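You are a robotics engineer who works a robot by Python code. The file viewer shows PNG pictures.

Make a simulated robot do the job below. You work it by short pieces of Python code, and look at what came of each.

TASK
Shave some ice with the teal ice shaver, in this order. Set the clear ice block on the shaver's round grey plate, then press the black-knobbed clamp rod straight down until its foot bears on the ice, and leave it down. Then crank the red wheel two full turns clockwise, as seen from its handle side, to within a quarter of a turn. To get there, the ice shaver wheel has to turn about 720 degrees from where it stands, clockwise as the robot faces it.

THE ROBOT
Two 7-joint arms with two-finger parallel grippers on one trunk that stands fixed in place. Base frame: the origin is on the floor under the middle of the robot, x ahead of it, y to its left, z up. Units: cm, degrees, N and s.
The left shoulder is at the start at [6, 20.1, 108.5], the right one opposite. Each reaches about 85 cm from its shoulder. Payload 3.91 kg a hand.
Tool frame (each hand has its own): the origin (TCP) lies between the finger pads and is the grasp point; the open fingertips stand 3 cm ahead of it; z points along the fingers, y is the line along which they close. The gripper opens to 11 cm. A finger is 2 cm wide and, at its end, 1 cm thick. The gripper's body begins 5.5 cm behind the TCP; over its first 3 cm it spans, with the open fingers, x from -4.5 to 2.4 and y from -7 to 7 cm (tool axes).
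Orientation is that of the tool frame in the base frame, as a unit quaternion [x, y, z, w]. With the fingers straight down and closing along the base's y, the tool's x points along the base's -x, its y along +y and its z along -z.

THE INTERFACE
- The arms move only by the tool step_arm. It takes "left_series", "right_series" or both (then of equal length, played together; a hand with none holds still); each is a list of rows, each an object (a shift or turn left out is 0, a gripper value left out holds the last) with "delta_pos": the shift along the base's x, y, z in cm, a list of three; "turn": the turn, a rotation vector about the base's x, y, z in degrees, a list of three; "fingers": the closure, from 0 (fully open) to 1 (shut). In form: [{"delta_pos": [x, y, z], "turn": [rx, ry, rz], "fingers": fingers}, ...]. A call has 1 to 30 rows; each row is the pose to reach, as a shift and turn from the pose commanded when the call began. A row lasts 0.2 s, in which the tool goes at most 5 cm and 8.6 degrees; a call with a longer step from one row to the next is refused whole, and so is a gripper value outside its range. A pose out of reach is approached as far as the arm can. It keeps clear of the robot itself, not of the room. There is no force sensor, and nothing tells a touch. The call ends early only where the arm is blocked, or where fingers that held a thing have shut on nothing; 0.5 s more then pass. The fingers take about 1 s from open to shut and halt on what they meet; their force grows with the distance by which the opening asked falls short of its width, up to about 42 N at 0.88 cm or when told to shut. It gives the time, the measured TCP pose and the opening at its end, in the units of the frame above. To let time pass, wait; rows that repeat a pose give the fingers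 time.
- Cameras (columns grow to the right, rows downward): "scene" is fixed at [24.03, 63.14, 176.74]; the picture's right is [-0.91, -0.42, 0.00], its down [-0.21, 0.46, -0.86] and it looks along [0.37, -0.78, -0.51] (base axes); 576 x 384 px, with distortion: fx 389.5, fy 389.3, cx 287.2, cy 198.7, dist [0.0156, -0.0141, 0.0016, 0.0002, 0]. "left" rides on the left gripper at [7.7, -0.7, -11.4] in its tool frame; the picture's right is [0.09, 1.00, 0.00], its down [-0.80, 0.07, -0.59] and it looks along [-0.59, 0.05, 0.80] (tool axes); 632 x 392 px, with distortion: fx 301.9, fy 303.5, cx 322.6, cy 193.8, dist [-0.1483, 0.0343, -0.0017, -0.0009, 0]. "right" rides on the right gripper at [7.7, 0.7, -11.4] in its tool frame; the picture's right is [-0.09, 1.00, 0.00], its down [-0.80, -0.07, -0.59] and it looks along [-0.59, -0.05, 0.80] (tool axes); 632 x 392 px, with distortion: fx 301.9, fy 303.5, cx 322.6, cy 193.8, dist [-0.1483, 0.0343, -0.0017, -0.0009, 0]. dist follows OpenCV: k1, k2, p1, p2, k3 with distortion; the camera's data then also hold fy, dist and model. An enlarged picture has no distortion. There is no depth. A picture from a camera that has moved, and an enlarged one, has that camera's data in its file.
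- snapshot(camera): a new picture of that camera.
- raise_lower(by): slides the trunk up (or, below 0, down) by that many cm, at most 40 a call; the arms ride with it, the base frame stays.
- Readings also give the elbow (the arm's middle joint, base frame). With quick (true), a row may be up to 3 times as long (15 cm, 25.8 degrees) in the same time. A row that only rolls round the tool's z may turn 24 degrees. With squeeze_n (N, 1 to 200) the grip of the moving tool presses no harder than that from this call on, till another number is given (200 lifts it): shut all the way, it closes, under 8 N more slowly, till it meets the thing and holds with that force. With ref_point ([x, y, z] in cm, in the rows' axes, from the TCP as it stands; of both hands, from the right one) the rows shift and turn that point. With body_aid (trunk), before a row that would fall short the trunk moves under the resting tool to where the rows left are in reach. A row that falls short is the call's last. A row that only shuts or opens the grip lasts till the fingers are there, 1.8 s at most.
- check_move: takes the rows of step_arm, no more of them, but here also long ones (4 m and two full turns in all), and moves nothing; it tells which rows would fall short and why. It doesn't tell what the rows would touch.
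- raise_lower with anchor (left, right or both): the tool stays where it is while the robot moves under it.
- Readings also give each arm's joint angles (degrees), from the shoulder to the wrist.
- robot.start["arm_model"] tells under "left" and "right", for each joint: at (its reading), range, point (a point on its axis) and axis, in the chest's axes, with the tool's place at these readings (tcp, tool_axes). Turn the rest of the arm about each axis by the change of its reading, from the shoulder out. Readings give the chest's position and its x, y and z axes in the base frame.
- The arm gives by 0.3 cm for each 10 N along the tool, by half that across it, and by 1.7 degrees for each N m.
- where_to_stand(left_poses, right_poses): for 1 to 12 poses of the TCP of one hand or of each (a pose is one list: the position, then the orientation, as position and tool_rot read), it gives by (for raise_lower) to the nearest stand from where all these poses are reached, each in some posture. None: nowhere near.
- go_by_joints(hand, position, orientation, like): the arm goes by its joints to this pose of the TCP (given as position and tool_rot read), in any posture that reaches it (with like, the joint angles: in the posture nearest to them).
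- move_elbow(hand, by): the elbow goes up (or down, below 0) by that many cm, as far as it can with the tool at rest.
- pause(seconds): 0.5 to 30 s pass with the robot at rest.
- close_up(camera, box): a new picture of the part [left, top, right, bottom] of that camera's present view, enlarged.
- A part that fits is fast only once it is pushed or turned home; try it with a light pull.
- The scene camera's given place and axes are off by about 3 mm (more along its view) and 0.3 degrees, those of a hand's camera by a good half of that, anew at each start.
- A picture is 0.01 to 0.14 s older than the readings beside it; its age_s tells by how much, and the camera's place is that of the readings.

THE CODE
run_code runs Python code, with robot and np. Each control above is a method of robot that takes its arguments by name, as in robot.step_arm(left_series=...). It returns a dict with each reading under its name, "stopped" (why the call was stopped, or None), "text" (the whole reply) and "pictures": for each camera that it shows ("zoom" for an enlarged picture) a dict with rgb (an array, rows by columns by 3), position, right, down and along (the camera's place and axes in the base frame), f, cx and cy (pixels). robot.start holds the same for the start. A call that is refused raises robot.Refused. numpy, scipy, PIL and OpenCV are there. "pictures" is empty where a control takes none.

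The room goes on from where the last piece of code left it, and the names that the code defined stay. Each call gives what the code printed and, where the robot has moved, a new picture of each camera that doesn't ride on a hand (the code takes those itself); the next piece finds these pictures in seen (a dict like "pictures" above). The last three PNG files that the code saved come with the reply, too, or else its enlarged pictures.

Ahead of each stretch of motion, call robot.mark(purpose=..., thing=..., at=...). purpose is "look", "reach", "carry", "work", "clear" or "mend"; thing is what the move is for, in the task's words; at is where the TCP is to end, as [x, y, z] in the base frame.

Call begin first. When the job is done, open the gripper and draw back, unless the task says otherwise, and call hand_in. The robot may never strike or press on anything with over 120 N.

Request:
begin()

```text
The code runs in /workdir/runs/start0.
clock: 0.0
left_position: [31.69, 20.23, 132.72]
left_tool_rot: [-0.001, 1.0, 0.0, 0.0]
left_finger_gap: 10.97
left_joint angles: [-12.5, -0.3, 18.2, 74.9, -18.8, 114.8, 24.2]
left_elbow: [5.72, 31.73, 140.41]
right_position: [42.14, -20.24, 121.39]
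right_tool_rot: [0.0, 1.0, -0.001, -0.002]
right_finger_gap: 10.98
right_joint angles: [-19.8, 11.1, -2.5, 82.0, -18.6, 92.9, 17.3]
right_elbow: [12.03, -29.59, 140.28]
trunk travel left (down, up): [-52.9, 6.1]
chest position: [0.14, -0.16, 108.46]
chest axes: [[1.0, 0.0, -0.0012], [0.0, 1.0, 0.0], [0.0012, 0.0, 1.0]]
at 0 s; pictures: scene
```

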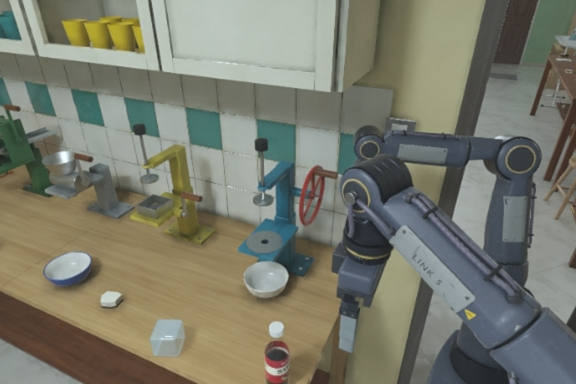

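```python
from PIL import Image
import json
s=robot.start
print({k:v for k,v in s.items() if k not in ('pictures','text')})
def save(p,name,scale=1):
    im=Image.fromarray(p['rgb'])
    if scale!=1: im=im.resize((int(im.width*scale),int(im.height*scale)),Image.LANCZOS)
    im.save(name)
r=robot.close_up(camera='scene',box=[210,120,360,310])
z1=r['pictures']['zoom']; print({k:v for k,v in z1.items() if k!='rgb'}, z1['rgb'].shape)
save(z1,'z1.png')
pl=robot.snapshot(camera='left')['pictures']['left']; save(pl,'l.png',1.5)
pr=robot.snapshot(camera='right')['pictures']['right']; save(pr,'r.png',1.5)
print({k:v for k,v in pl.items() if k!='rgb'})
print({k:v for k,v in s['pictures']['scene'].items() if k!='rgb'})
```

```text
{'stopped': None, 'clock': 0.0, 'left_position': [31.69, 20.23, 132.72], 'left_tool_rot': [-0.001, 1.0, 0.0, 0.0], 'left_finger_gap': 10.97, 'left_joint angles': [-12.5, -0.3, 18.2, 74.9, -18.8, 114.8, 24.2], 'left_elbow': [5.72, 31.73, 140.41], 'right_position': [42.14, -20.24, 121.39], 'right_tool_rot': [0.0, 1.0, -0.001, -0.002], 'right_finger_gap': 10.98, 'right_joint angles': [-19.8, 11.1, -2.5, 82.0, -18.6, 92.9, 17.3], 'right_elbow': [12.03, -29.59, 140.28], 'trunk travel left (down, up)': [-52.9, 6.1], 'chest position': [0.14, -0.16, 108.46], 'chest axes': [[1.0, 0.0, -0.0012], [0.0, 1.0, 0.0], [0.0012, 0.0, 1.0]], 'arm_model': {'left': {'at': [-12.53, -0.32, 18.25, 74.89, -18.82, 114.77, 24.24], 'range': [[-129.0, 129.0], [-84.0, 118.0], [-147.0, 147.0], [2.0, 152.0], [-164.0, 164.0], [-115.0, 115.0], [-172.0, 172.0]], 'point': [[5.89, 14.62, -15.09], [5.87, 20.14, 0.03], [5.8, 23.62, 9.55], [5.65, 31.76, 31.77], [13.91, 28.04, 35.96], [31.47, 20.14, 44.87], [31.47, 20.14, 37.87]], 'axis': [[-0.0011, 0.3429, 0.9394], [0.2174, 0.917, -0.3344], [0.0066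, -0.344, -0.939], [0.5121, 0.8076, -0.2923], [-0.8275, 0.3727, -0.42], [0.4105, 0.9119, 0.0005], [-0.0013, 0.0, 1.0]], 'slides': [False, False, False, False, False, False, False], 'tcp': [31.49, 20.14, 24.37], 'tool_axes': [[-1.0, 0.0, -0.0013], [0.0, 1.0, 0.0], [0.0013, 0.0, -1.0]]}, 'right': {'at': [-19.77, 11.14, -2.5, 82.04, -18.64, 92.86, 17.34], 'range': [[-129.0, 129.0], [-84.0, 118.0], [-147.0, 147.0], [2.0, 152.0], [-164.0, 164.0], [-115.0, 115.0], [-172.0, 172.0]], 'point': [[5.89, -14.63, -15.09], [5.87, -20.14, 0.03], [7.7, -22.93, 9.6], [11.98, -29.44, 31.95], [21.49, -26.47, 32.45], [41.72, -20.15, 33.54], [41.73, -20.15, 26.54]], 'axis': [[0.0011, 0.3429, -0.9394], [-0.3386, 0.884, 0.3223], [0.1807, -0.2751, 0.9443], [-0.2981, 0.8996, 0.3191], [0.9533, 0.2978, 0.051], [-0.2982, 0.9545, -0.0001], [0.0011, 0.0003, -1.0]], 'slides': [False, False, False, False, False, False, False], 'tcp': [41.74, -20.15, 13.04], 'tool_axes': [[-1.0, -0.0001, -0.0011], [-0.0001, 1.0, 0.0003], [0.0011, 0.0003, -1.0]]}}}
{'position': array([ 24.03,  63.14, 176.74]), 'right': array([-0.9059, -0.4235,  0.    ]), 'down': array([-0.2145,  0.4588, -0.8622]), 'along': array([ 0.3651, -0.7811, -0.5065]), 'f': 787.9, 'cx': 292.4, 'cy': 159.3, 'age_s': 0.095} (384, 576, 3)
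{'position': array([ 24.17,  19.47, 144.39]), 'right': array([-8.720e-02,  9.962e-01, -3.000e-04]), 'down': array([0.802 , 0.0704, 0.5933]), 'along': array([ 0.591 ,  0.0516, -0.805 ]), 'f': 301.9, 'cx': 322.6, 'cy': 193.8, 'fy': 303.5, 'dist': array([-0.1483,  0.0343, -0.0017, -0.0009,  0.    ]), 'model': 'radial', 'age_s': 0.024}
{'position': array([ 24.03,  63.14, 176.74]), 'right': array([-0.9059, -0.4235,  0.    ]), 'down': array([-0.2145,  0.4588, -0.8622]), 'along': array([ 0.3651, -0.7811, -0.5065]), 'f': 389.5, 'cx': 287.2, 'cy': 198.7, 'fy': 389.3, 'dist': array([ 0.0156, -0.0141,  0.0016,  0.0002,  0.    ]), 'model': 'radial', 'age_s': 0.095}
at 0 s; pictures: z1.png, l.png, r.png
```

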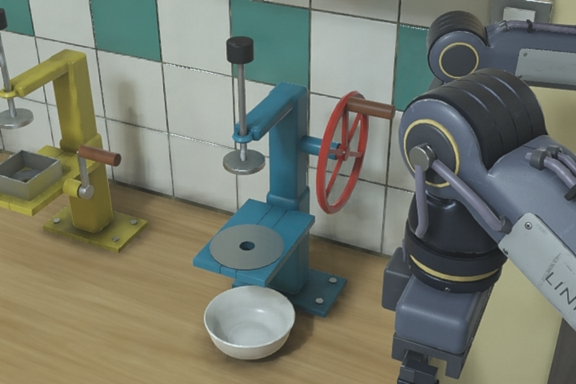

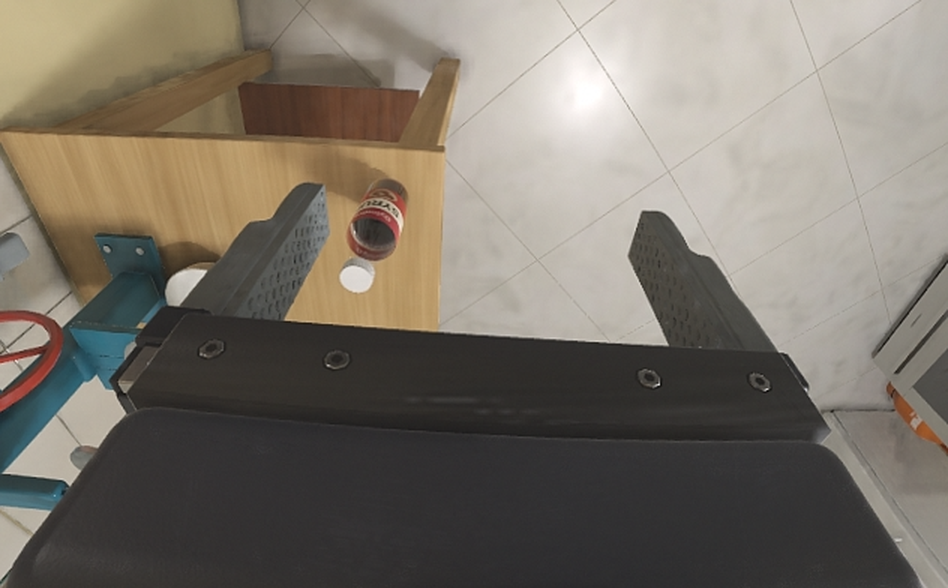

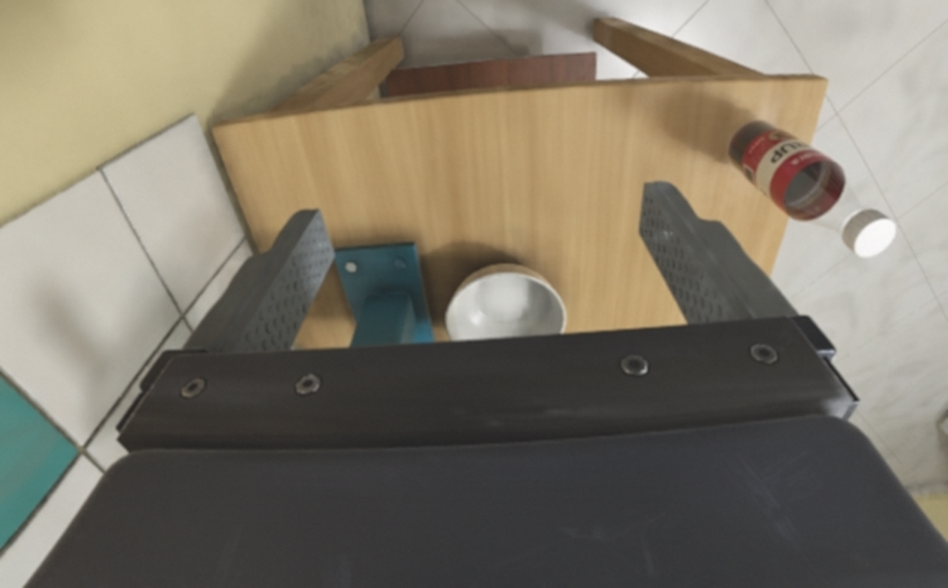

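```python
import cv2
from scipy.spatial.transform import Rotation as Rot
def ray(p,u,v):
    if 'dist' in p and p.get('dist') is not None:
        K=np.array([[p['f'],0,p['cx']],[0,p.get('fy',p['f']),p['cy']],[0,0,1]])
        x,y=cv2.undistortPointsIter(np.array([[[u,v]]],float),K,np.array(p['dist'],float),None,None,(3,100,1e-9))[0,0]
    else:
        x,y=(u-p['cx'])/p['f'],(v-p['cy'])/p.get('fy',p['f'])
    d=np.array(p['along'])+x*np.array(p['right'])+y*np.array(p['down'])
    return np.array(p['position'],float),d/np.linalg.norm(d)
def proj(p,X):
    X=np.atleast_2d(X).astype(float)-p['position']
    c=np.stack([X@p['right'],X@p['down'],X@p['along']],1)
    K=np.array([[p['f'],0,p['cx']],[0,p.get('fy',p['f']),p['cy']],[0,0,1]])
    d=np.array(p['dist'],float) if p.get('dist') is not None else np.zeros(5)
    return cv2.projectPoints(c,np.zeros(3),np.zeros(3),K,d)[0][:,0]
def tri(*rs):
    A=np.zeros((3,3));b=np.zeros(3)
    for o,d in rs:
        M=np.eye(3)-np.outer(d,d);A+=M;b+=M@o
    X=np.linalg.solve(A,b)
    return X.round(2),[round(float(np.linalg.norm(np.cross(X-o,d))),2) for o,d in rs]
def onz(r,z):
    o,d=r; return (o+d*(z-o[2])/d[2]).round(2)
def onax(r,i,z):
    o,d=r; return (o+d*(z-o[i])/d[i]).round(2)
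def zoom(cam,box,name=None,scale=1.5):
    p=robot.close_up(camera=cam,box=box)['pictures']['zoom']
    if name: save(p,name,scale)
    return p
sc=robot.start['pictures']['scene']
zA=zoom('scene',[235,130,355,230],'a.png',2)
zB=zoom('scene',[225,220,345,300],'b.png',2)
zC=zoom('scene',[125,305,221,369],'c.png',2)
```

```text
at 0 s; pictures: a.png, b.png, c.png
```

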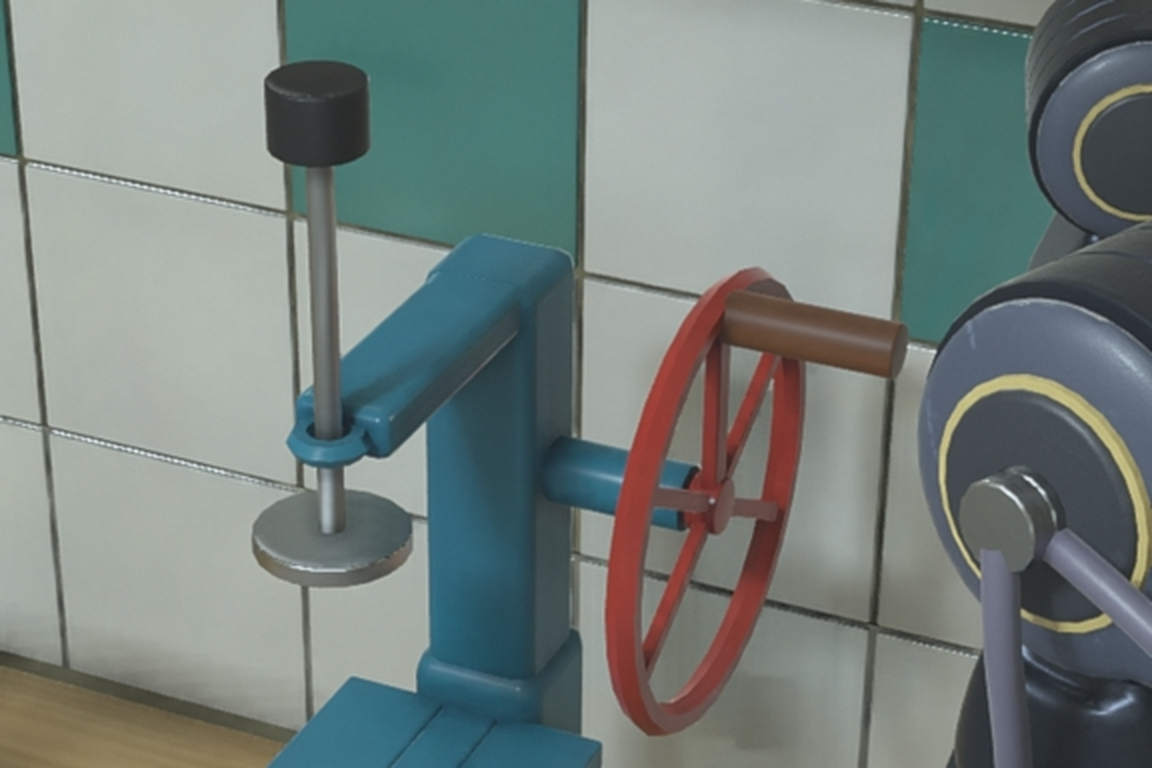

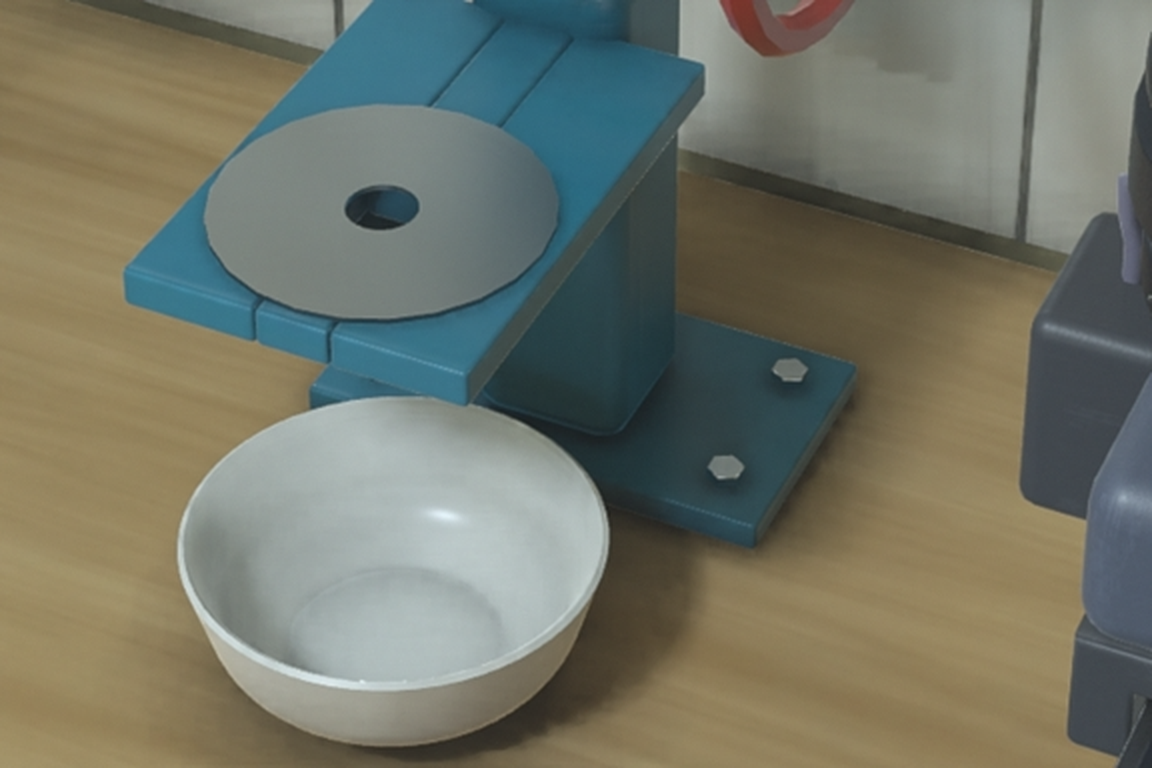

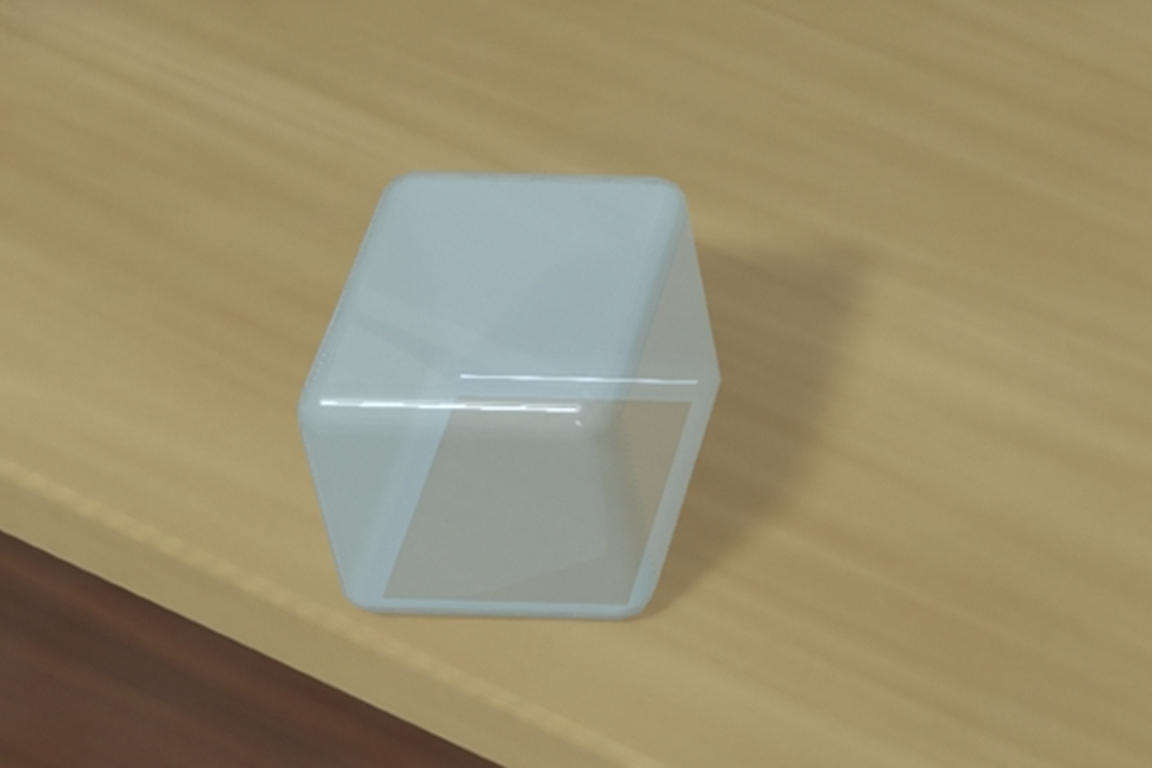

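```python
zL=zoom('left',[0,140,150,240],'a.png',1.5)
zL2=zoom('left',[0,195,150,360],'b.png',1.5)
zR=zoom('right',[200,145,390,245],'c.png',1.5)
for z in (zL,zL2,zR): print(z['rgb'].shape,{k:v for k,v in z.items() if k!='rgb'})
```

```text
(389, 632, 3) {'position': array([ 24.17,  19.47, 144.39]), 'right': array([-8.720e-02,  9.962e-01, -3.000e-04]), 'down': array([0.802 , 0.0704, 0.5933]), 'along': array([ 0.591 ,  0.0516, -0.805 ]), 'f': 969.1, 'cx': 1213.3, 'cy': 205.7, 'age_s': 0.024}
(389, 632, 3) {'position': array([ 24.17,  19.47, 144.39]), 'right': array([-8.720e-02,  9.962e-01, -3.000e-04]), 'down': array([0.802 , 0.0704, 0.5933]), 'along': array([ 0.591 ,  0.0516, -0.805 ]), 'f': 598.2, 'cx': 772.9, 'cy': -3.1, 'age_s': 0.024}
(389, 632, 3) {'position': array([ 34.37, -19.45, 132.97]), 'right': array([8.730e-02, 9.962e-01, 3.000e-04]), 'down': array([ 0.802 , -0.0704,  0.5932]), 'along': array([ 0.5909, -0.0515, -0.8051]), 'f': 981.3, 'cx': 410.1, 'cy': 190.1, 'age_s': 0.042}
at 0 s; pictures: a.png, b.png, c.png
```

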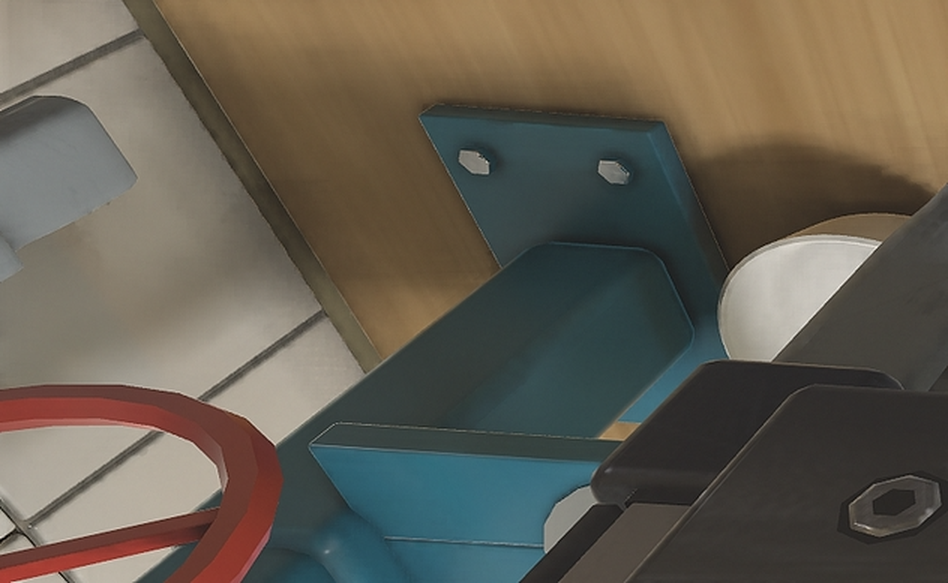

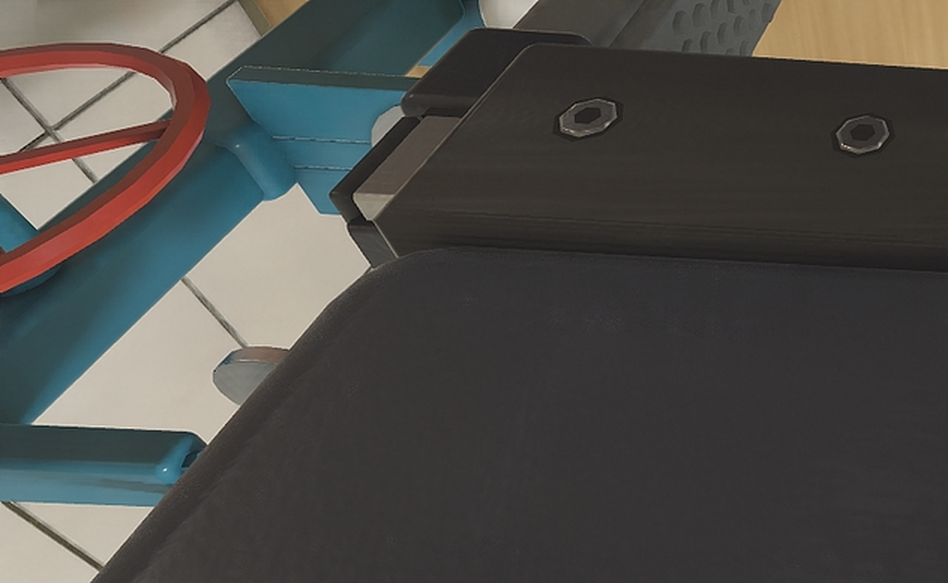

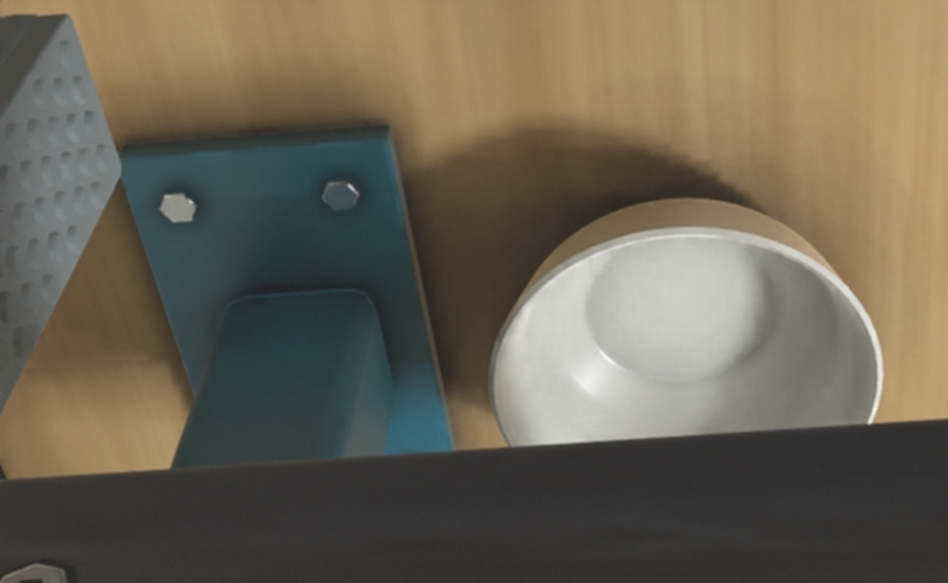

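```python
def R_(p,u,v,s): return ray(p,(u+.5)/s-.5,(v+.5)/s-.5)
print('bolt far',tri(R_(zB,790,369,2),R_(zL,473,162,1.5),R_(zR,177,208,1.5)))
print('bolt near',tri(R_(zB,726,466,2),R_(zL,613,172,1.5),R_(zR,340,196,1.5)))
print('base corner',tri(R_(zB,857,366,2),R_(zL,419,117,1.5),R_(zR,122,157,1.5)))
print('shelf corner',tri(R_(zB,704,64,2),R_(zL,311,445,1.5)))
print('table corner',tri(R_(pl,444,151,1.5),R_(pr,827,79,1.5)))
print('cap',tri(R_(pl,357,277,1.5),R_(pr,874,237,1.5),R_(sc,276,327,1)))
```

```text
bolt far (array([ 63.14, -38.31,  87.75]), [0.69, 0.24, 0.46])
bolt near (array([ 63.07, -32.15,  87.88]), [0.7, 0.26, 0.45])
base corner (array([ 61.02, -39.8 ,  87.54]), [0.7, 0.18, 0.52])
shelf corner (array([ 65.48, -33.98, 103.77]), [0.32, 0.32])
table corner (array([44.76, 15.93, 85.88]), [0.03, 0.03])
cap (array([ 51.91,   8.5 , 106.36]), [0.38, 0.31, 0.68])
at 0 s; pictures: none, as the robot has not moved
```

```python
for z in (103.8,):
    for n,uv in dict(c1=(704,64),c2=(468,373),c3=(124,272),hole=(382,206),pl=(205,211),pr=(559,211),pf=(382,319),pb=(382,105)).items():
        print(n,onz(R_(zB,*uv,2),z if n[0]=='c' else z+.3))
# ice bottom
for n,uv in dict(a=(383,597),b=(629,604),c=(692,402),d=(456,396)).items(): print('ice',n,onz(R_(zC,*uv,2),86.0))
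for z in (92,92.5,93,93.5):
    print(z,[onz(R_(zC,*uv,2),z) for uv in [(298,415),(612,420),(686,178),(397,170)]])
yy=onz(R_(zB,382,206,2),104.1)[1]
for n,uv in dict(knobtop=(317,82),knobbot=(319,146),ring=(328,433),foottop=(332,530),footbot=(333,546)).items(): print(n,onax(R_(zA,*uv,2),1,yy))
```

```text
c1 [ 65.63 -34.48 103.8 ]
c2 [ 65.49 -16.24 103.8 ]
c3 [ 77.61 -16.09 103.8 ]
hole [ 71.64 -22.27 104.1 ]
pl [ 76.69 -19.62 104.1 ]
pr [ 66.34 -24.45 104.1 ]
pf [ 68.91 -17.12 104.1 ]
pb [ 74.29 -27.27 104.1 ]
ice a [86.09 14.38 86.  ]
ice b [80.9  12.16 86.  ]
ice c [83.16  7.   86.  ]
ice d [88.36  9.24 86.  ]
92 [array([86.93, 14.69, 92.  ]), array([80.54, 11.86, 92.  ]), array([83.44,  5.58, 92.  ]), array([89.73,  8.25, 92.  ])]
92.5 [array([86.55, 14.97, 92.5 ]), array([80.21, 12.16, 92.5 ]), array([83.09,  5.92, 92.5 ]), array([89.34,  8.57, 92.5 ])]
93 [array([86.18, 15.26, 93.  ]), array([79.88, 12.46, 93.  ]), array([82.74,  6.26, 93.  ]), array([88.95,  8.89, 93.  ])]
93.5 [array([85.81, 15.55, 93.5 ]), array([79.54, 12.76, 93.5 ]), array([82.39,  6.6 , 93.5 ]), array([88.56,  9.22, 93.5 ])]
knobtop [ 71.61 -22.27 137.45]
knobbot [ 71.62 -22.27 135.05]
ring [ 71.68 -22.27 123.54]
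foottop [ 71.66 -22.27 119.36]
footbot [ 71.64 -22.27 118.66]
at 0 s; pictures: none, as the robot has not moved
```

```python
print('edge',onz(R_(zC,0,465,2),85.9),onz(R_(zC,660,760,2),85.9))
print('wall/table',onz(R_(zB,680,170,2),85.9),onz(R_(zB,1060,272,2),85.9),onz(R_(zB,100,12,2),85.9))
print('wall L',onz(R_(zL,158,0,1.5),85.9),onz(R_(zL,384,360,1.5),85.9))
print('wall R',onz(R_(pr,214,128,1.5),85.9))
zD=zoom('scene',[300,130,576,384],'a.png',2)
zE=zoom('scene',[260,0,440,150],'b.png',2)
zF=zoom('scene',[240,230,420,384],'c.png',2)
```

```text
edge [96.78 15.28 85.9 ] [77.75 15.05 85.9 ]
wall/table [ 73.66 -51.02  85.9 ] [ 57.33 -51.16  85.9 ] [101.33 -50.93  85.9 ]
wall L [ 56.87 -49.82  85.9 ] [ 76.81 -49.94  85.9 ]
wall R [ 44.73 -49.65  85.9 ]
at 0 s; pictures: a.png, b.png, c.png
```

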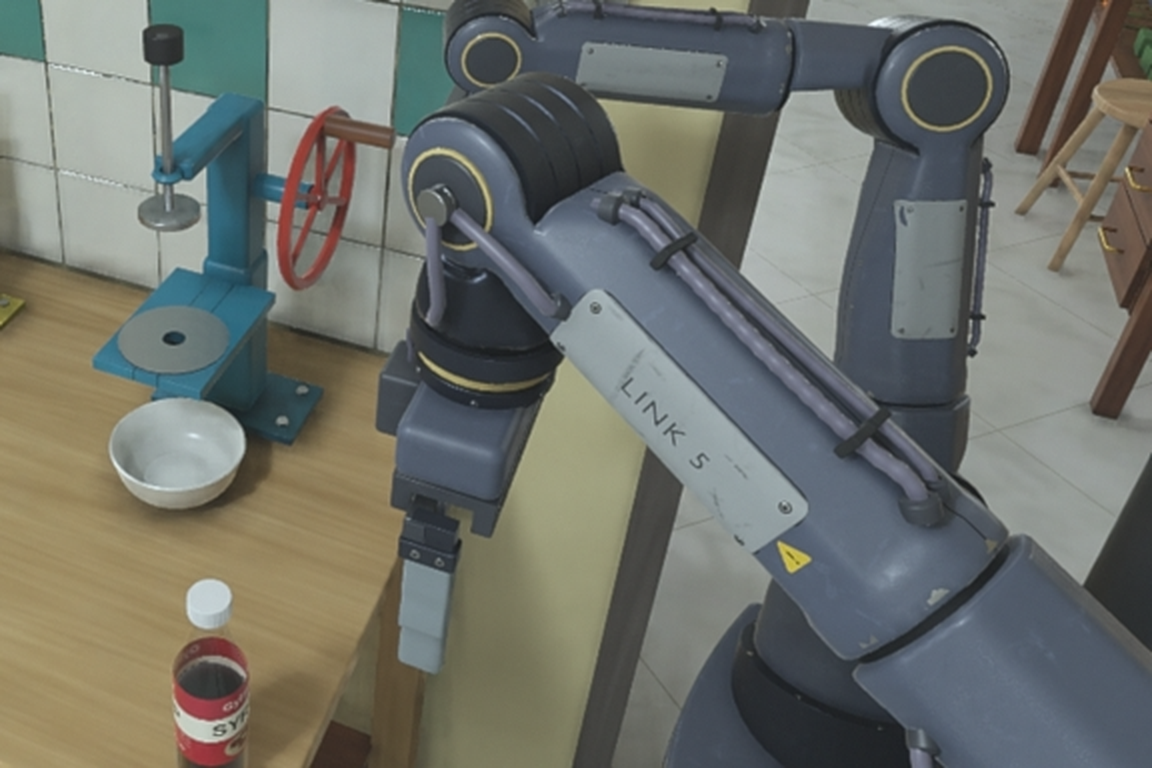

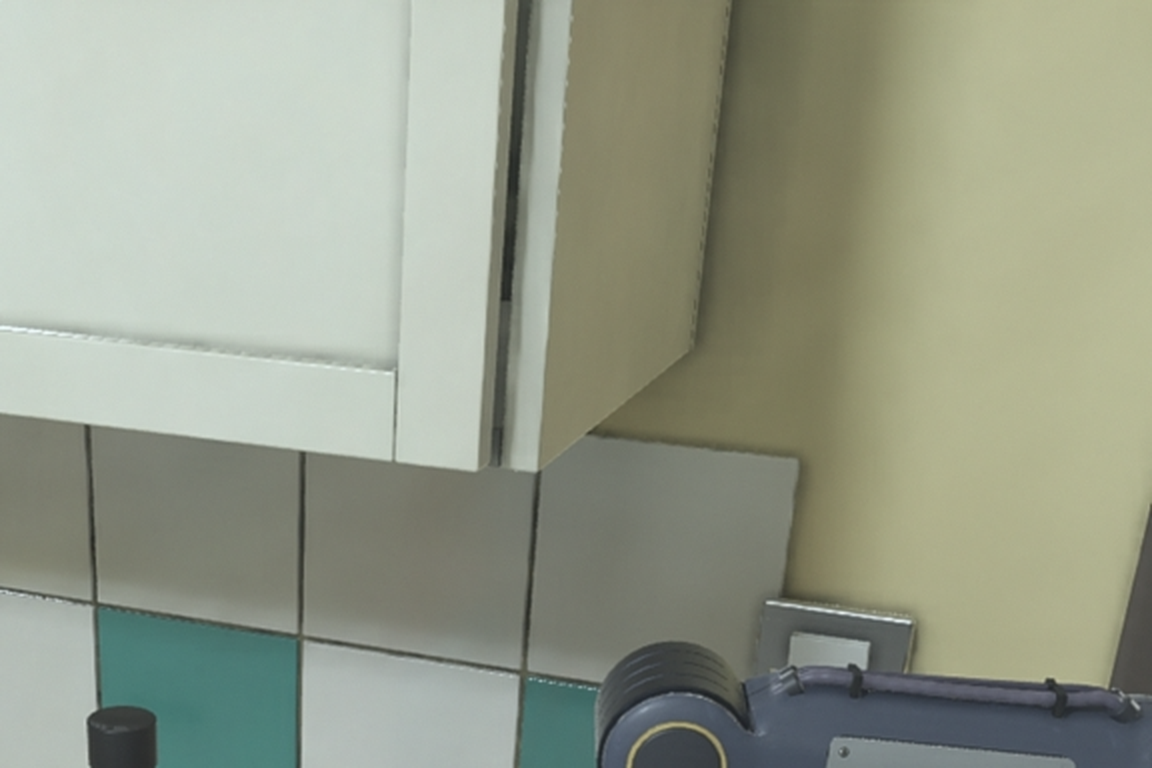

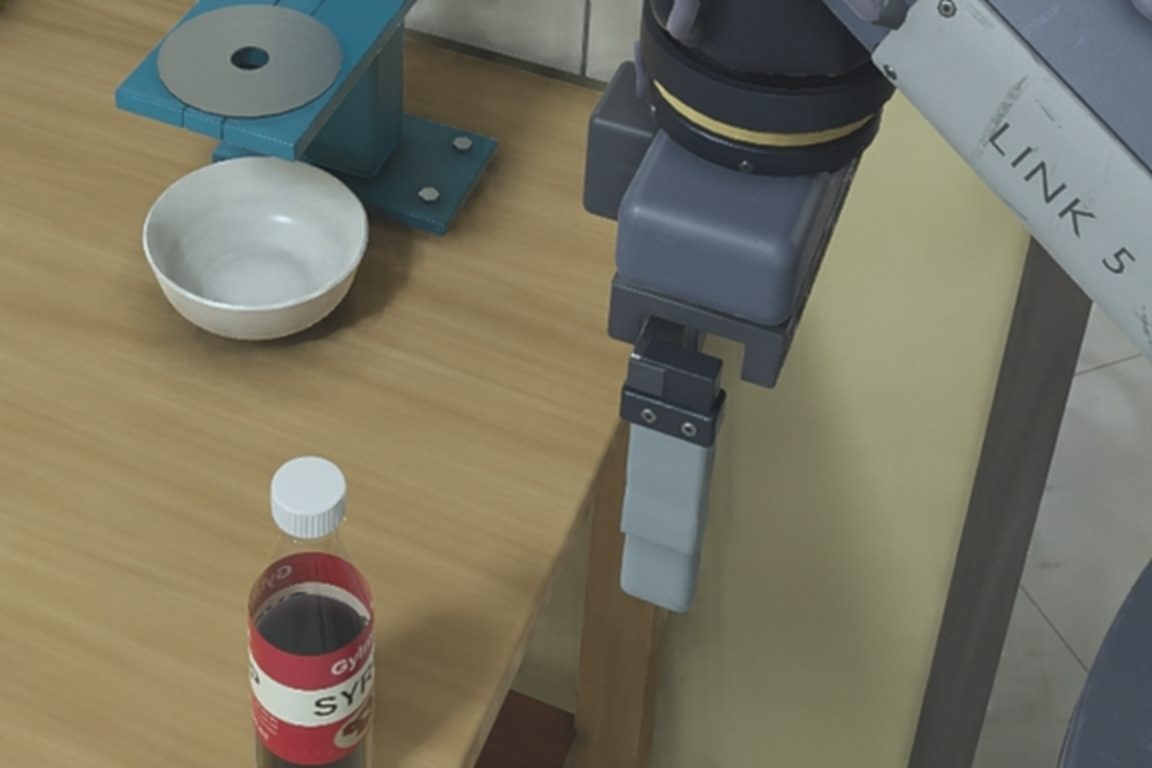

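```python
cb=onax(R_(zE,693,349,2),1,-51); print('cab back',cb)
print('cab front',onz(R_(zE,538,471,2),cb[2]),onax(R_(zE,538,471,2),0,cb[0]),onz(R_(zE,478,470,2),cb[2]+.3))
print('switch',onax(R_(zE,830,650,2),1,-50))
for yy in (-35.3,-35.8):
    print('hub',onax(R_(zA,720,506,2),1,yy),'top',onax(R_(zA,755,268,2),1,yy),'hbase',onax(R_(zA,735,318,2),1,yy),'hend',onax(R_(zA,898,350,2),1,yy))
print('LR bolt',tri(R_(zL,473,162,1.5),R_(zR,177,208,1.5)),tri(R_(zL,613,172,1.5),R_(zR,340,196,1.5)))
print('bottle r',onax(R_(zF,248,660,2),1,8.5),onax(R_(zF,376,660,2),1,8.5), 64/zF['f']*np.linalg.norm(np.array([51.9,8.5,97])-zF['position']))
print('wrist dia',150/2/zE['f']*np.linalg.norm(np.array([42,-20,142])-zE['position']))
def ori(yaw,pitch,roll=0):
    # z along yaw/pitch(down); roll 0: tool x (camera) up
    y_,p_=np.radians([yaw,pitch])
    z=np.array([np.cos(p_)*np.cos(y_),np.cos(p_)*np.sin(y_),-np.sin(p_)])
    x=np.array([np.sin(p_)*np.cos(y_),np.sin(p_)*np.sin(y_),np.cos(p_)])
    return Rot.from_matrix(np.stack([x,np.cross(z,x),z],1))*Rot.from_rotvec([0,0,np.radians(roll)])
for pitch in (10,15,20,25):
  for d in (0.5,1.5):
    P=np.array([84.6-d*.92,10.9-d*.39,90.0])
    r=robot.where_to_stand(right_poses=[list(P)+list(ori(23,pitch).as_quat())])
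    print(pitch,d,r['text'])
```

```text
cab back [ 50.5  -51.   152.61]
cab front [ 50.44 -23.26 152.61] [ 50.5  -23.45 152.56] [ 52.57 -21.22 152.91]
switch [ 40.5  -50.   136.95]
hub [ 60.95 -35.3  116.22] top [ 59.9  -35.3  127.06] hbase [ 60.64 -35.3  124.76] hend [ 53.97 -35.3  124.8 ]
hub [ 61.14 -35.8  115.91] top [ 60.09 -35.8  126.8 ] hbase [ 60.82 -35.8  124.49] hend [ 54.12 -35.8  124.53]
LR bolt (array([ 62.79, -38.11,  87.69]), [0.1, 0.1]) (array([ 62.78, -32.03,  87.7 ]), [0.1, 0.1])
bottle r [55.83  8.5  92.83] [48.86  8.5  96.76] 6.595491699356952
wrist dia 6.906240133775843
10 0.5 by: None
10 1.5 by: None
15 0.5 by: None
15 1.5 by: None
20 0.5 by: None
20 1.5 by: None
25 0.5 by: None
25 1.5 by: None
at 0 s; pictures: scene
```

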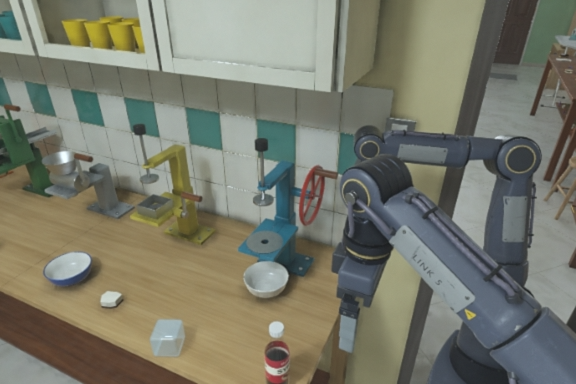

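```python
AM=robot.start['arm_model']
def fk(side,q,cz=108.46):
    m=AM[side]; R=Rot.identity(); t=np.zeros(3); pts=[]
    for i in range(7):
        p=np.array(m['point'][i]); a=np.array(m['axis'][i]); a=a/np.linalg.norm(a)
        pts.append(R.apply(p)+t)
        r=Rot.from_rotvec(a*np.radians(q[i]-m['at'][i]))
        t=R.apply(p-r.apply(p))+t; R=R*r
    tcp=R.apply(m['tcp'])+t; T=R*Rot.from_matrix(np.array(m['tool_axes']).T)
    C=Rot.from_rotvec([0,0.0012,0]); c=np.array([0.14,-0.16,cz])
    return C.apply(tcp)+c, C*T, C.apply(np.array(pts))+c
for side in ('left','right'):
    p,T,pts=fk(side,AM[side]['at']); print(side,p,T.as_quat(),np.linalg.norm(pts[3]-pts[1]),np.linalg.norm(pts[5]-pts[3]))
    for e in (2,10,20,30):
        q=list(AM[side]['at']);q[3]=e;pts=fk(side,q)[2];print(e,np.linalg.norm(pts[5]-pts[1]).round(2),end='; ')
    print()
for side in ('left','right'):
 for roll in (0,180):
  for pitch in (5,10,20,30,40):
    out=[]
    for d in (0,1,2,3):
        P=np.array([84.2-d*.92,11.2-d*.39,90.5])
        r=robot.where_to_stand(**{side+'_poses':[list(P)+list(ori(23,pitch,roll).as_quat())]})
        out.append(r['by'])
    print(side,roll,pitch,out)
```

```text
left [ 31.65922132  19.98       132.79219446] [0.00000000e+00 9.99999999e-01 0.00000000e+00 4.99999084e-05] 33.800893479315 31.19786531158823
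2 64.99; 10 64.75; 20 64.01; 30 62.79; 
right [ 41.89561794 -20.31       121.44990262] [-4.99099665e-05  9.99999986e-01  1.50029899e-04 -5.00002349e-05] 33.803971660146686 31.197753124223542
2 64.99; 10 64.75; 20 64.02; 30 62.79; 
left 0 5 [None, -10.0, -10.0, -10.0]
left 0 10 [None, -10.0, -10.0, -10.0]
left 0 20 [None, None, -10.0, -10.0]
left 0 30 [None, None, None, -10.0]
left 0 40 [None, None, None, None]
left 180 5 [None, -10.0, -10.0, -10.0]
left 180 10 [None, -10.0, -10.0, -10.0]
left 180 20 [None, None, -10.0, -10.0]
left 180 30 [None, None, None, -10.0]
left 180 40 [None, None, None, None]
right 0 5 [None, None, None, -10.0]
right 0 10 [None, None, None, -10.0]
right 0 20 [None, None, None, None]
right 0 30 [None, None, None, None]
right 0 40 [None, None, None, None]
right 180 5 [None, None, None, -10.0]
right 180 10 [None, None, None, -10.0]
right 180 20 [None, None, None, None]
right 180 30 [None, None, None, None]
right 180 40 [None, None, None, None]
at 0 s; pictures: scene
```

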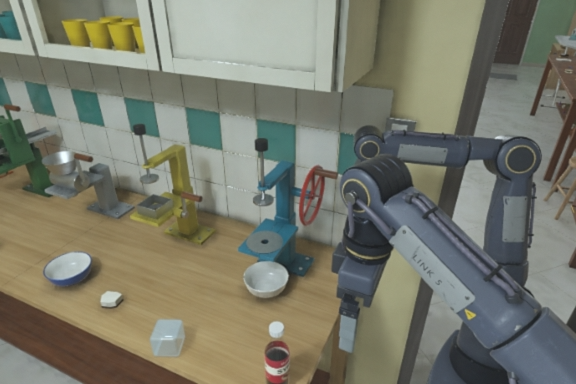

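```python
r=robot.check_move(right_series=[{'delta_pos':[25,0,0]}])
print(r)
sh=fk('right',AM['right']['at'])[2][1]
for dx in (16,17,18,19,19.5,20,20.5):
    r=robot.check_move(right_series=[{'delta_pos':[dx,0,0]}])
    print(dx,np.linalg.norm(np.array([41.9+dx,-20.3,141.95])-sh).round(2),r['text'])
```

```text
{'stopped': None, 'text': 'right hand would fall short: row 1 (row 1: joint 6 at its end (1 is at the shoulder); short by 5.5 cm and 0.0 degrees; no clear posture reaches the last pose from here; it does with the tool turned by [0.0, -30.0, 0.0] degrees about the base axes; with body_aid the robot looks for a place from which the rows are in reach)', 'right hand would fall short': 'row 1 (row 1: joint 6 at its end (1 is at the shoulder); short by 5.5 cm and 0.0 degrees; no clear posture reaches the last pose from here; it does with the tool turned by [0.0, -30.0, 0.0] degrees about the base axes; with body_aid the robot looks for a place from which the rows are in reach)', 'pictures': {}}
16 61.75 every row is in reach
17 62.59 every row is in reach
18 63.44 every row is in reach
19 64.29 every row is in reach
19.5 64.72 every row is in reach
20 65.14 right hand would fall short: row 1 (row 1: joint 6 at its end (1 is at the shoulder); short by 0.5 cm and 0.0 degrees; the last pose is in reach with the trunk moved by 5.0 cm; with body_aid the robot looks for a place from which the rows are in reach)
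20.5 65.57 right hand would fall short: row 1 (row 1: joint 6 at its end (1 is at the shoulder); short by 0.9 cm and 0.0 degrees; the last pose is in reach with the trunk moved by 5.0 cm; with body_aid the robot looks for a place from which the rows are in reach)
at 0 s; pictures: scene
```

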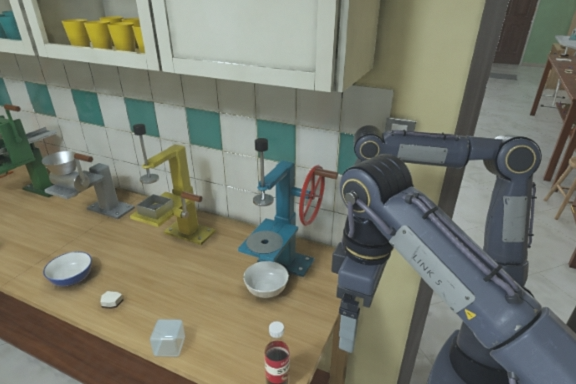

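```python
from scipy.optimize import least_squares
def swivel(pts):
    s,e,w=pts[1],pts[3],pts[5]; a=(w-s)/np.linalg.norm(w-s)
    up=np.array([0,0,1.])-a*a[2]; up/=np.linalg.norm(up); rt=np.cross(a,up)
    return np.degrees(np.arctan2((e-s)@rt,(e-s)@up))
def ik(P,T,phi,q0,cz,side='right'):
    lo,hi=np.array(AM[side]['range']).T
    def f(q):
        p,t,pts=fk(side,q,cz)
        return np.r_[p-P,20*(t*T.inv()).as_rotvec(),0.05*(swivel(pts)-phi)]
    s=least_squares(f,np.clip(q0,lo+.1,hi-.1),bounds=(lo,hi)); return s.x,np.abs(s.fun[:6]).max()
def boxd(X,lo,hi):
    d=np.maximum(np.array(lo)-X,X-np.array(hi)); return np.linalg.norm(np.maximum(d,0),axis=-1)+np.minimum(d.max(-1),0)
def cyld(X,c,r,z0,z1,ax=2):
    o=[i for i in range(3) if i!=ax]
    d=np.stack([np.linalg.norm(X[:,o]-np.array(c),axis=1)-r,np.maximum(z0-X[:,ax],X[:,ax]-z1)],1)
    return np.linalg.norm(np.maximum(d,0),axis=-1)+np.minimum(d.max(-1),0)
OB=dict(table=lambda X:boxd(X,[44.7,-50,80],[250,16,86.3]),
 bottle=lambda X:np.minimum(cyld(X,[51.9,8.5],3.3,86,102),cyld(X,[51.9,8.5],1.8,86,106.6)),
 wall=lambda X:boxd(X,[15,-70,0],[250,-49.8,250]),cab=lambda X:boxd(X,[50,-50,152.4],[250,-21,220]),
 bowl=lambda X:cyld(X,[71.5,-22],7.6,86,93),shelf=lambda X:boxd(X,[65.2,-34.3,102.6],[77.6,-15.7,104.3]),
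 column=lambda X:boxd(X,[68,-38.5,86],[75,-32,125]),arm=lambda X:boxd(X,[69.8,-33,122],[73.2,-20.5,125]),
 foot=lambda X:cyld(X,[71.4,-22],2.8,118.5,119.6),rod=lambda X:cyld(X,[71.4,-22],1.8,119,138),
 wheel=lambda X:cyld(X,[-35.1,116.4],10.2,59.8,62,0),handle=lambda X:cyld(X,[-35.1,124.9],2,53.7,61,0))
def grid(lo,hi,st=1.):
    return np.stack(np.meshgrid(*[np.linspace(a,b,max(2,int((b-a)/st)+1)) for a,b in zip(lo,hi)]),-1).reshape(-1,3)
def handpts(gap):
    g=gap/2
    return np.vstack([grid([-1,g,-5.5],[1,g+1.5,3]),grid([-1,-g-1.5,-5.5],[1,-g,3]),grid([-4.5,-7,-13],[2.4,7,-5.5]),grid([2.4,-2,-14],[9.7,3,-9.5])])
def clear(q,cz,gap=11,skip=()):
    p,T,pts=fk('right',q,cz); H=T.apply(handpts(gap))+p
    A=np.vstack([np.linspace(pts[5],p-T.apply([0,0,15]),5),np.linspace(pts[3],pts[5],25)]); U=np.linspace(pts[1],pts[3],15)
    return {k:min(f(H).min(),f(A).min()-5,f(U).min()-6.5) for k,f in OB.items() if k not in skip}
def worst(c,n=3): return [(k,round(float(v),1)) for k,v in sorted(c.items(),key=lambda t:t[1])[:n]]
np.set_printoptions(suppress=True,precision=2,linewidth=170)
cz=100.46; ice=np.array([84.1,11.2,89.5]); u=np.array([np.cos(np.radians(23)),np.sin(np.radians(23)),0]); lat=np.array([-u[1],u[0],0])
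G=ice-1.0*u+[0,0,1]; Tg=ori(23,15)
for phi in (20,40,60,80):
    qg,e=ik(G,Tg,phi,np.array([-20,80,20,30,0,-20,130.]),cz); print('grasp',phi,qg,round(e,3),worst(clear(qg,cz)))
    PG=ice-12*u-1.5*lat+[0,0,5.5]
    qp,e=ik(PG,Tg,phi,qg,cz); print(' pre',PG,qp,round(e,3),worst(clear(qp,cz)))
qp,e=ik(PG,Tg,55,qp,cz); q0=np.array(AM['right']['at'])
for t in np.linspace(0,1,13):
    q=q0+(qp-q0)*t; print(round(t,2),fk('right',q,cz)[0],worst(clear(q,cz)))
```

```text
grasp 20 [-18.84  89.72   1.04  24.04  51.98  -3.1  108.02] 0.0 [('table', 1.3), ('bottle', 2.3), ('shelf', 12.5)]
 pre [73.64  5.13 95.  ] [-17.88  62.31   1.15  72.41   5.21 -22.94 155.02] 0.0 [('bottle', 3.3), ('table', 5.8), ('bowl', 9.6)]
grasp 40 [-14.93  90.47  20.65  24.04  60.48  -6.78  79.89] 0.0 [('table', 1.3), ('bottle', 2.9), ('shelf', 12.0)]
 pre [73.64  5.13 95.  ] [ -5.53  64.7   23.21  72.41  16.56 -25.33 125.34] 0.0 [('bottle', 3.3), ('table', 5.8), ('bowl', 9.6)]
grasp 60 [-11.5   92.48  40.16  24.05  55.95 -10.48  64.72] 0.0 [('table', 1.3), ('bottle', 3.3), ('shelf', 11.7)]
 pre [73.64  5.13 95.  ] [  4.65  70.93  43.6   72.41  23.11 -29.57 100.19] 0.0 [('bottle', 3.3), ('table', 5.8), ('bowl', 9.6)]
grasp 80 [ -8.92  95.52  59.59  24.05  48.64 -13.91  52.22] 0.0 [('table', 1.3), ('bottle', 3.5), ('shelf', 11.7)]
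 pre [73.64  5.13 95.  ] [ 11.71  79.94  61.92  72.42  25.21 -34.66  79.1 ] 0.0 [('bottle', 3.3), ('table', 5.8), ('bowl', 9.6)]
0.0 [ 41.9  -20.31 113.45] [('handle', 9.3), ('wheel', 13.4), ('wall', 13.9)]
0.08 [ 45.95 -15.88 111.44] [('handle', 9.9), ('wheel', 10.5), ('wall', 14.5)]
0.17 [ 49.56 -11.34 109.59] [('wheel', 9.3), ('bottle', 10.7), ('handle', 12.3)]
0.25 [ 52.78  -6.89 107.98] [('bottle', 6.6), ('wheel', 9.6), ('shelf', 12.9)]
0.33 [ 55.68  -2.71 106.62] [('bottle', 5.8), ('shelf', 10.7), ('wheel', 11.0)]
0.42 [ 58.35   1.01 105.52] [('bottle', 6.2), ('shelf', 10.8), ('wheel', 12.2)]
0.5 [ 60.88   4.1  104.61] [('bottle', 3.9), ('table', 11.0), ('shelf', 11.9)]
0.58 [ 63.34   6.42 103.76] [('bottle', 2.6), ('table', 10.2), ('shelf', 11.8)]
0.67 [ 65.77   7.89 102.83] [('bottle', 1.6), ('table', 9.7), ('shelf', 11.1)]
0.75 [ 68.12   8.45 101.63] [('bottle', 1.7), ('table', 9.4), ('shelf', 10.3)]
0.83 [ 70.32   8.12 100.01] [('bottle', 1.7), ('table', 8.5), ('shelf', 9.4)]
0.92 [72.22  6.97 97.83] [('bottle', 2.9), ('table', 7.2), ('shelf', 9.9)]
1.0 [73.64  5.13 95.  ] [('bottle', 3.3), ('table', 5.8), ('bowl', 9.6)]
at 0 s; pictures: none, as the robot has not moved
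```

```python
for PG in ([70,0,100],[70,1,99],[69,-1,100],[71,1,100]):
  for phi in (40,55):
    qp,e=ik(np.array(PG,float),Tg,phi,qp,cz)
    cs=[clear(q0+(qp-q0)*t,cz) for t in np.linspace(0,1,25)]
    print(PG,phi,qp,worst({k:min(c[k] for c in cs) for k in cs[0]},4))
```

```text
[70, 0, 100] 40 [  0.58  52.14  26.58  85.68  17.76 -25.11 124.57] [('bottle', 3.7), ('shelf', 5.1), ('bowl', 7.5), ('handle', 9.3)]
[70, 0, 100] 55 [ 10.35  57.77  43.61  85.68  26.41 -29.15 102.95] [('bottle', 2.4), ('shelf', 5.6), ('bowl', 7.5), ('handle', 9.3)]
[70, 1, 99] 40 [ -0.48  53.84  26.09  85.2   17.15 -26.51 125.23] [('bottle', 3.0), ('shelf', 5.7), ('bowl', 7.8), ('handle', 9.3)]
[70, 1, 99] 55 [  9.13  59.36  42.83  85.21  24.78 -30.33 104.47] [('bottle', 1.6), ('shelf', 6.4), ('bowl', 7.8), ('handle', 9.3)]
[69, -1, 100] 40 [  2.22  50.43  27.17  88.8   15.89 -25.94 126.26] [('bottle', 3.8), ('shelf', 4.8), ('bowl', 7.0), ('handle', 9.3)]
[69, -1, 100] 55 [ 12.38  56.32  44.4   88.8   25.02 -29.81 104.32] [('bottle', 2.4), ('shelf', 5.0), ('bowl', 7.0), ('handle', 9.3)]
[71, 1, 100] 40 [ -1.    53.91  26.04  82.44  19.75 -24.21 122.72] [('bottle', 3.8), ('shelf', 5.4), ('bowl', 8.0), ('handle', 9.3)]
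[71, 1, 100] 55 [  8.35  59.27  42.85  82.44  27.91 -28.42 101.45] [('bottle', 2.5), ('shelf', 6.0), ('bowl', 8.0), ('handle', 9.3)]
at 0 s; pictures: none, as the robot has not moved
```

```python
PG=np.array([71.5,1.5,101.]); qp,e=ik(PG,Tg,35,qp,cz)
cs=[clear(q0+(qp-q0)*t,cz) for t in np.linspace(0,1,25)]
print(qp,worst({k:min(c[k] for c in cs) for k in cs[0]},4))
robot.mark(purpose='reach',thing='clear ice block',at=[float(v) for v in G])
r=robot.raise_lower(by=-8); print(r['text'])
r=robot.go_by_joints(hand='right',position=PG.tolist(),orientation=Tg.as_quat().tolist(),like=qp.tolist()); print(r['text']); last=r
p1=robot.snapshot(camera='right')['pictures']['right']; save(p1,'r.png',1.5)
```

```text
[ -5.58  52.67  20.04  80.47  19.48 -21.75 127.68] [('bottle', 4.0), ('shelf', 5.5), ('bowl', 8.9), ('handle', 9.3)]
clock: 1.6
left_position: [31.82, 20.12, 124.77]
left_tool_rot: [-0.001, 1.0, 0.0, 0.0]
left_finger_gap: 10.97
left_joint angles: [-12.6, -0.2, 18.3, 74.8, -18.8, 114.9, 24.3]
left_elbow: [5.92, 31.71, 132.04]
right_position: [41.99, -20.07, 113.51]
right_tool_rot: [0.0, 1.0, -0.001, -0.002]
right_finger_gap: 10.98
right_joint angles: [-19.6, 11.2, -2.2, 81.8, -18.7, 93.1, 17.4]
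right_elbow: [12.1, -29.34, 132.26]
trunk travel left (down, up): [-44.9, 14.1]
chest position: [0.1, -0.01, 100.57]
chest axes: [[1.0, 0.0, -0.0011], [0.0, 1.0, 0.0], [0.0011, 0.0, 1.0]]
clock: 4.7
left_position: [31.82, 20.16, 124.74]
left_tool_rot: [-0.001, 1.0, 0.0, 0.0]
left_finger_gap: 10.97
left_joint angles: [-12.5, -0.4, 18.3, 75.1, -18.8, 114.7, 24.3]
left_elbow: [5.68, 32.0, 131.98]
right_position: [71.69, 1.49, 100.82]
right_tool_rot: [0.777, 0.158, 0.597, -0.122]
right_finger_gap: 10.98
right_joint angles: [-6.6, 52.2, 18.1, 80.8, 17.6, -21.8, 130.9]
right_elbow: [32.56, -24.57, 121.08]
trunk travel left (down, up): [-44.9, 14.1]
chest position: [0.17, 0.04, 100.55]
chest axes: [[1.0, 0.0, -0.0018], [0.0, 1.0, -0.0003], [0.0018, 0.0003, 1.0]]
at 5 s; pictures: scene, r.png
```

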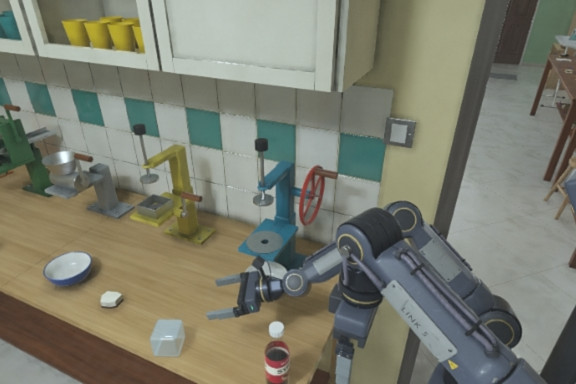

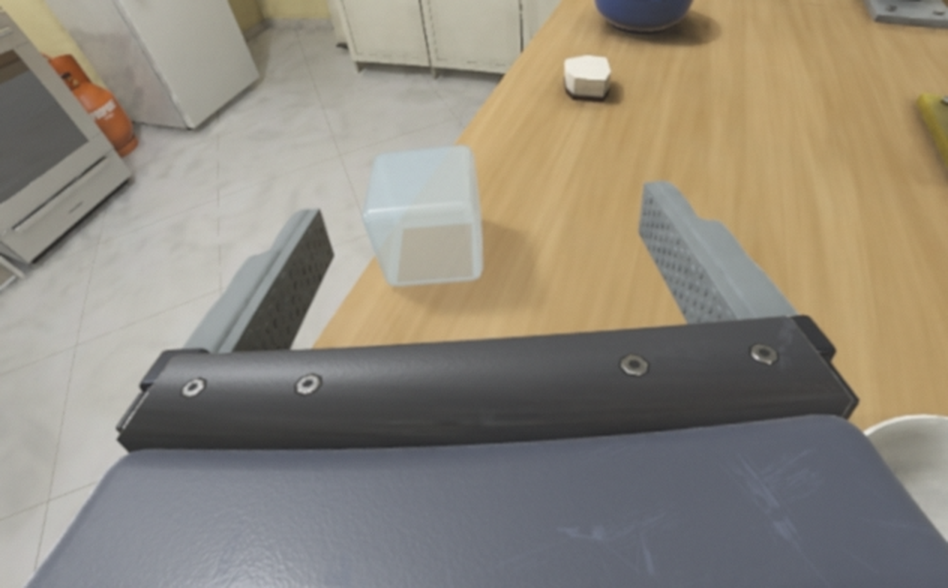

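```python
zI=zoom('right',[215,85,355,200],'a.png',1.5)
zG=zoom('scene',[195,250,315,330],'b.png',2)
zW=zoom('scene',[275,160,365,230],'c.png',2)
print(last['right_position'],zI['position'])
```

```text
[71.69, 1.49, 100.82] [ 63.52  -2.67 111.28]
at 5 s; pictures: a.png, b.png, c.png
```

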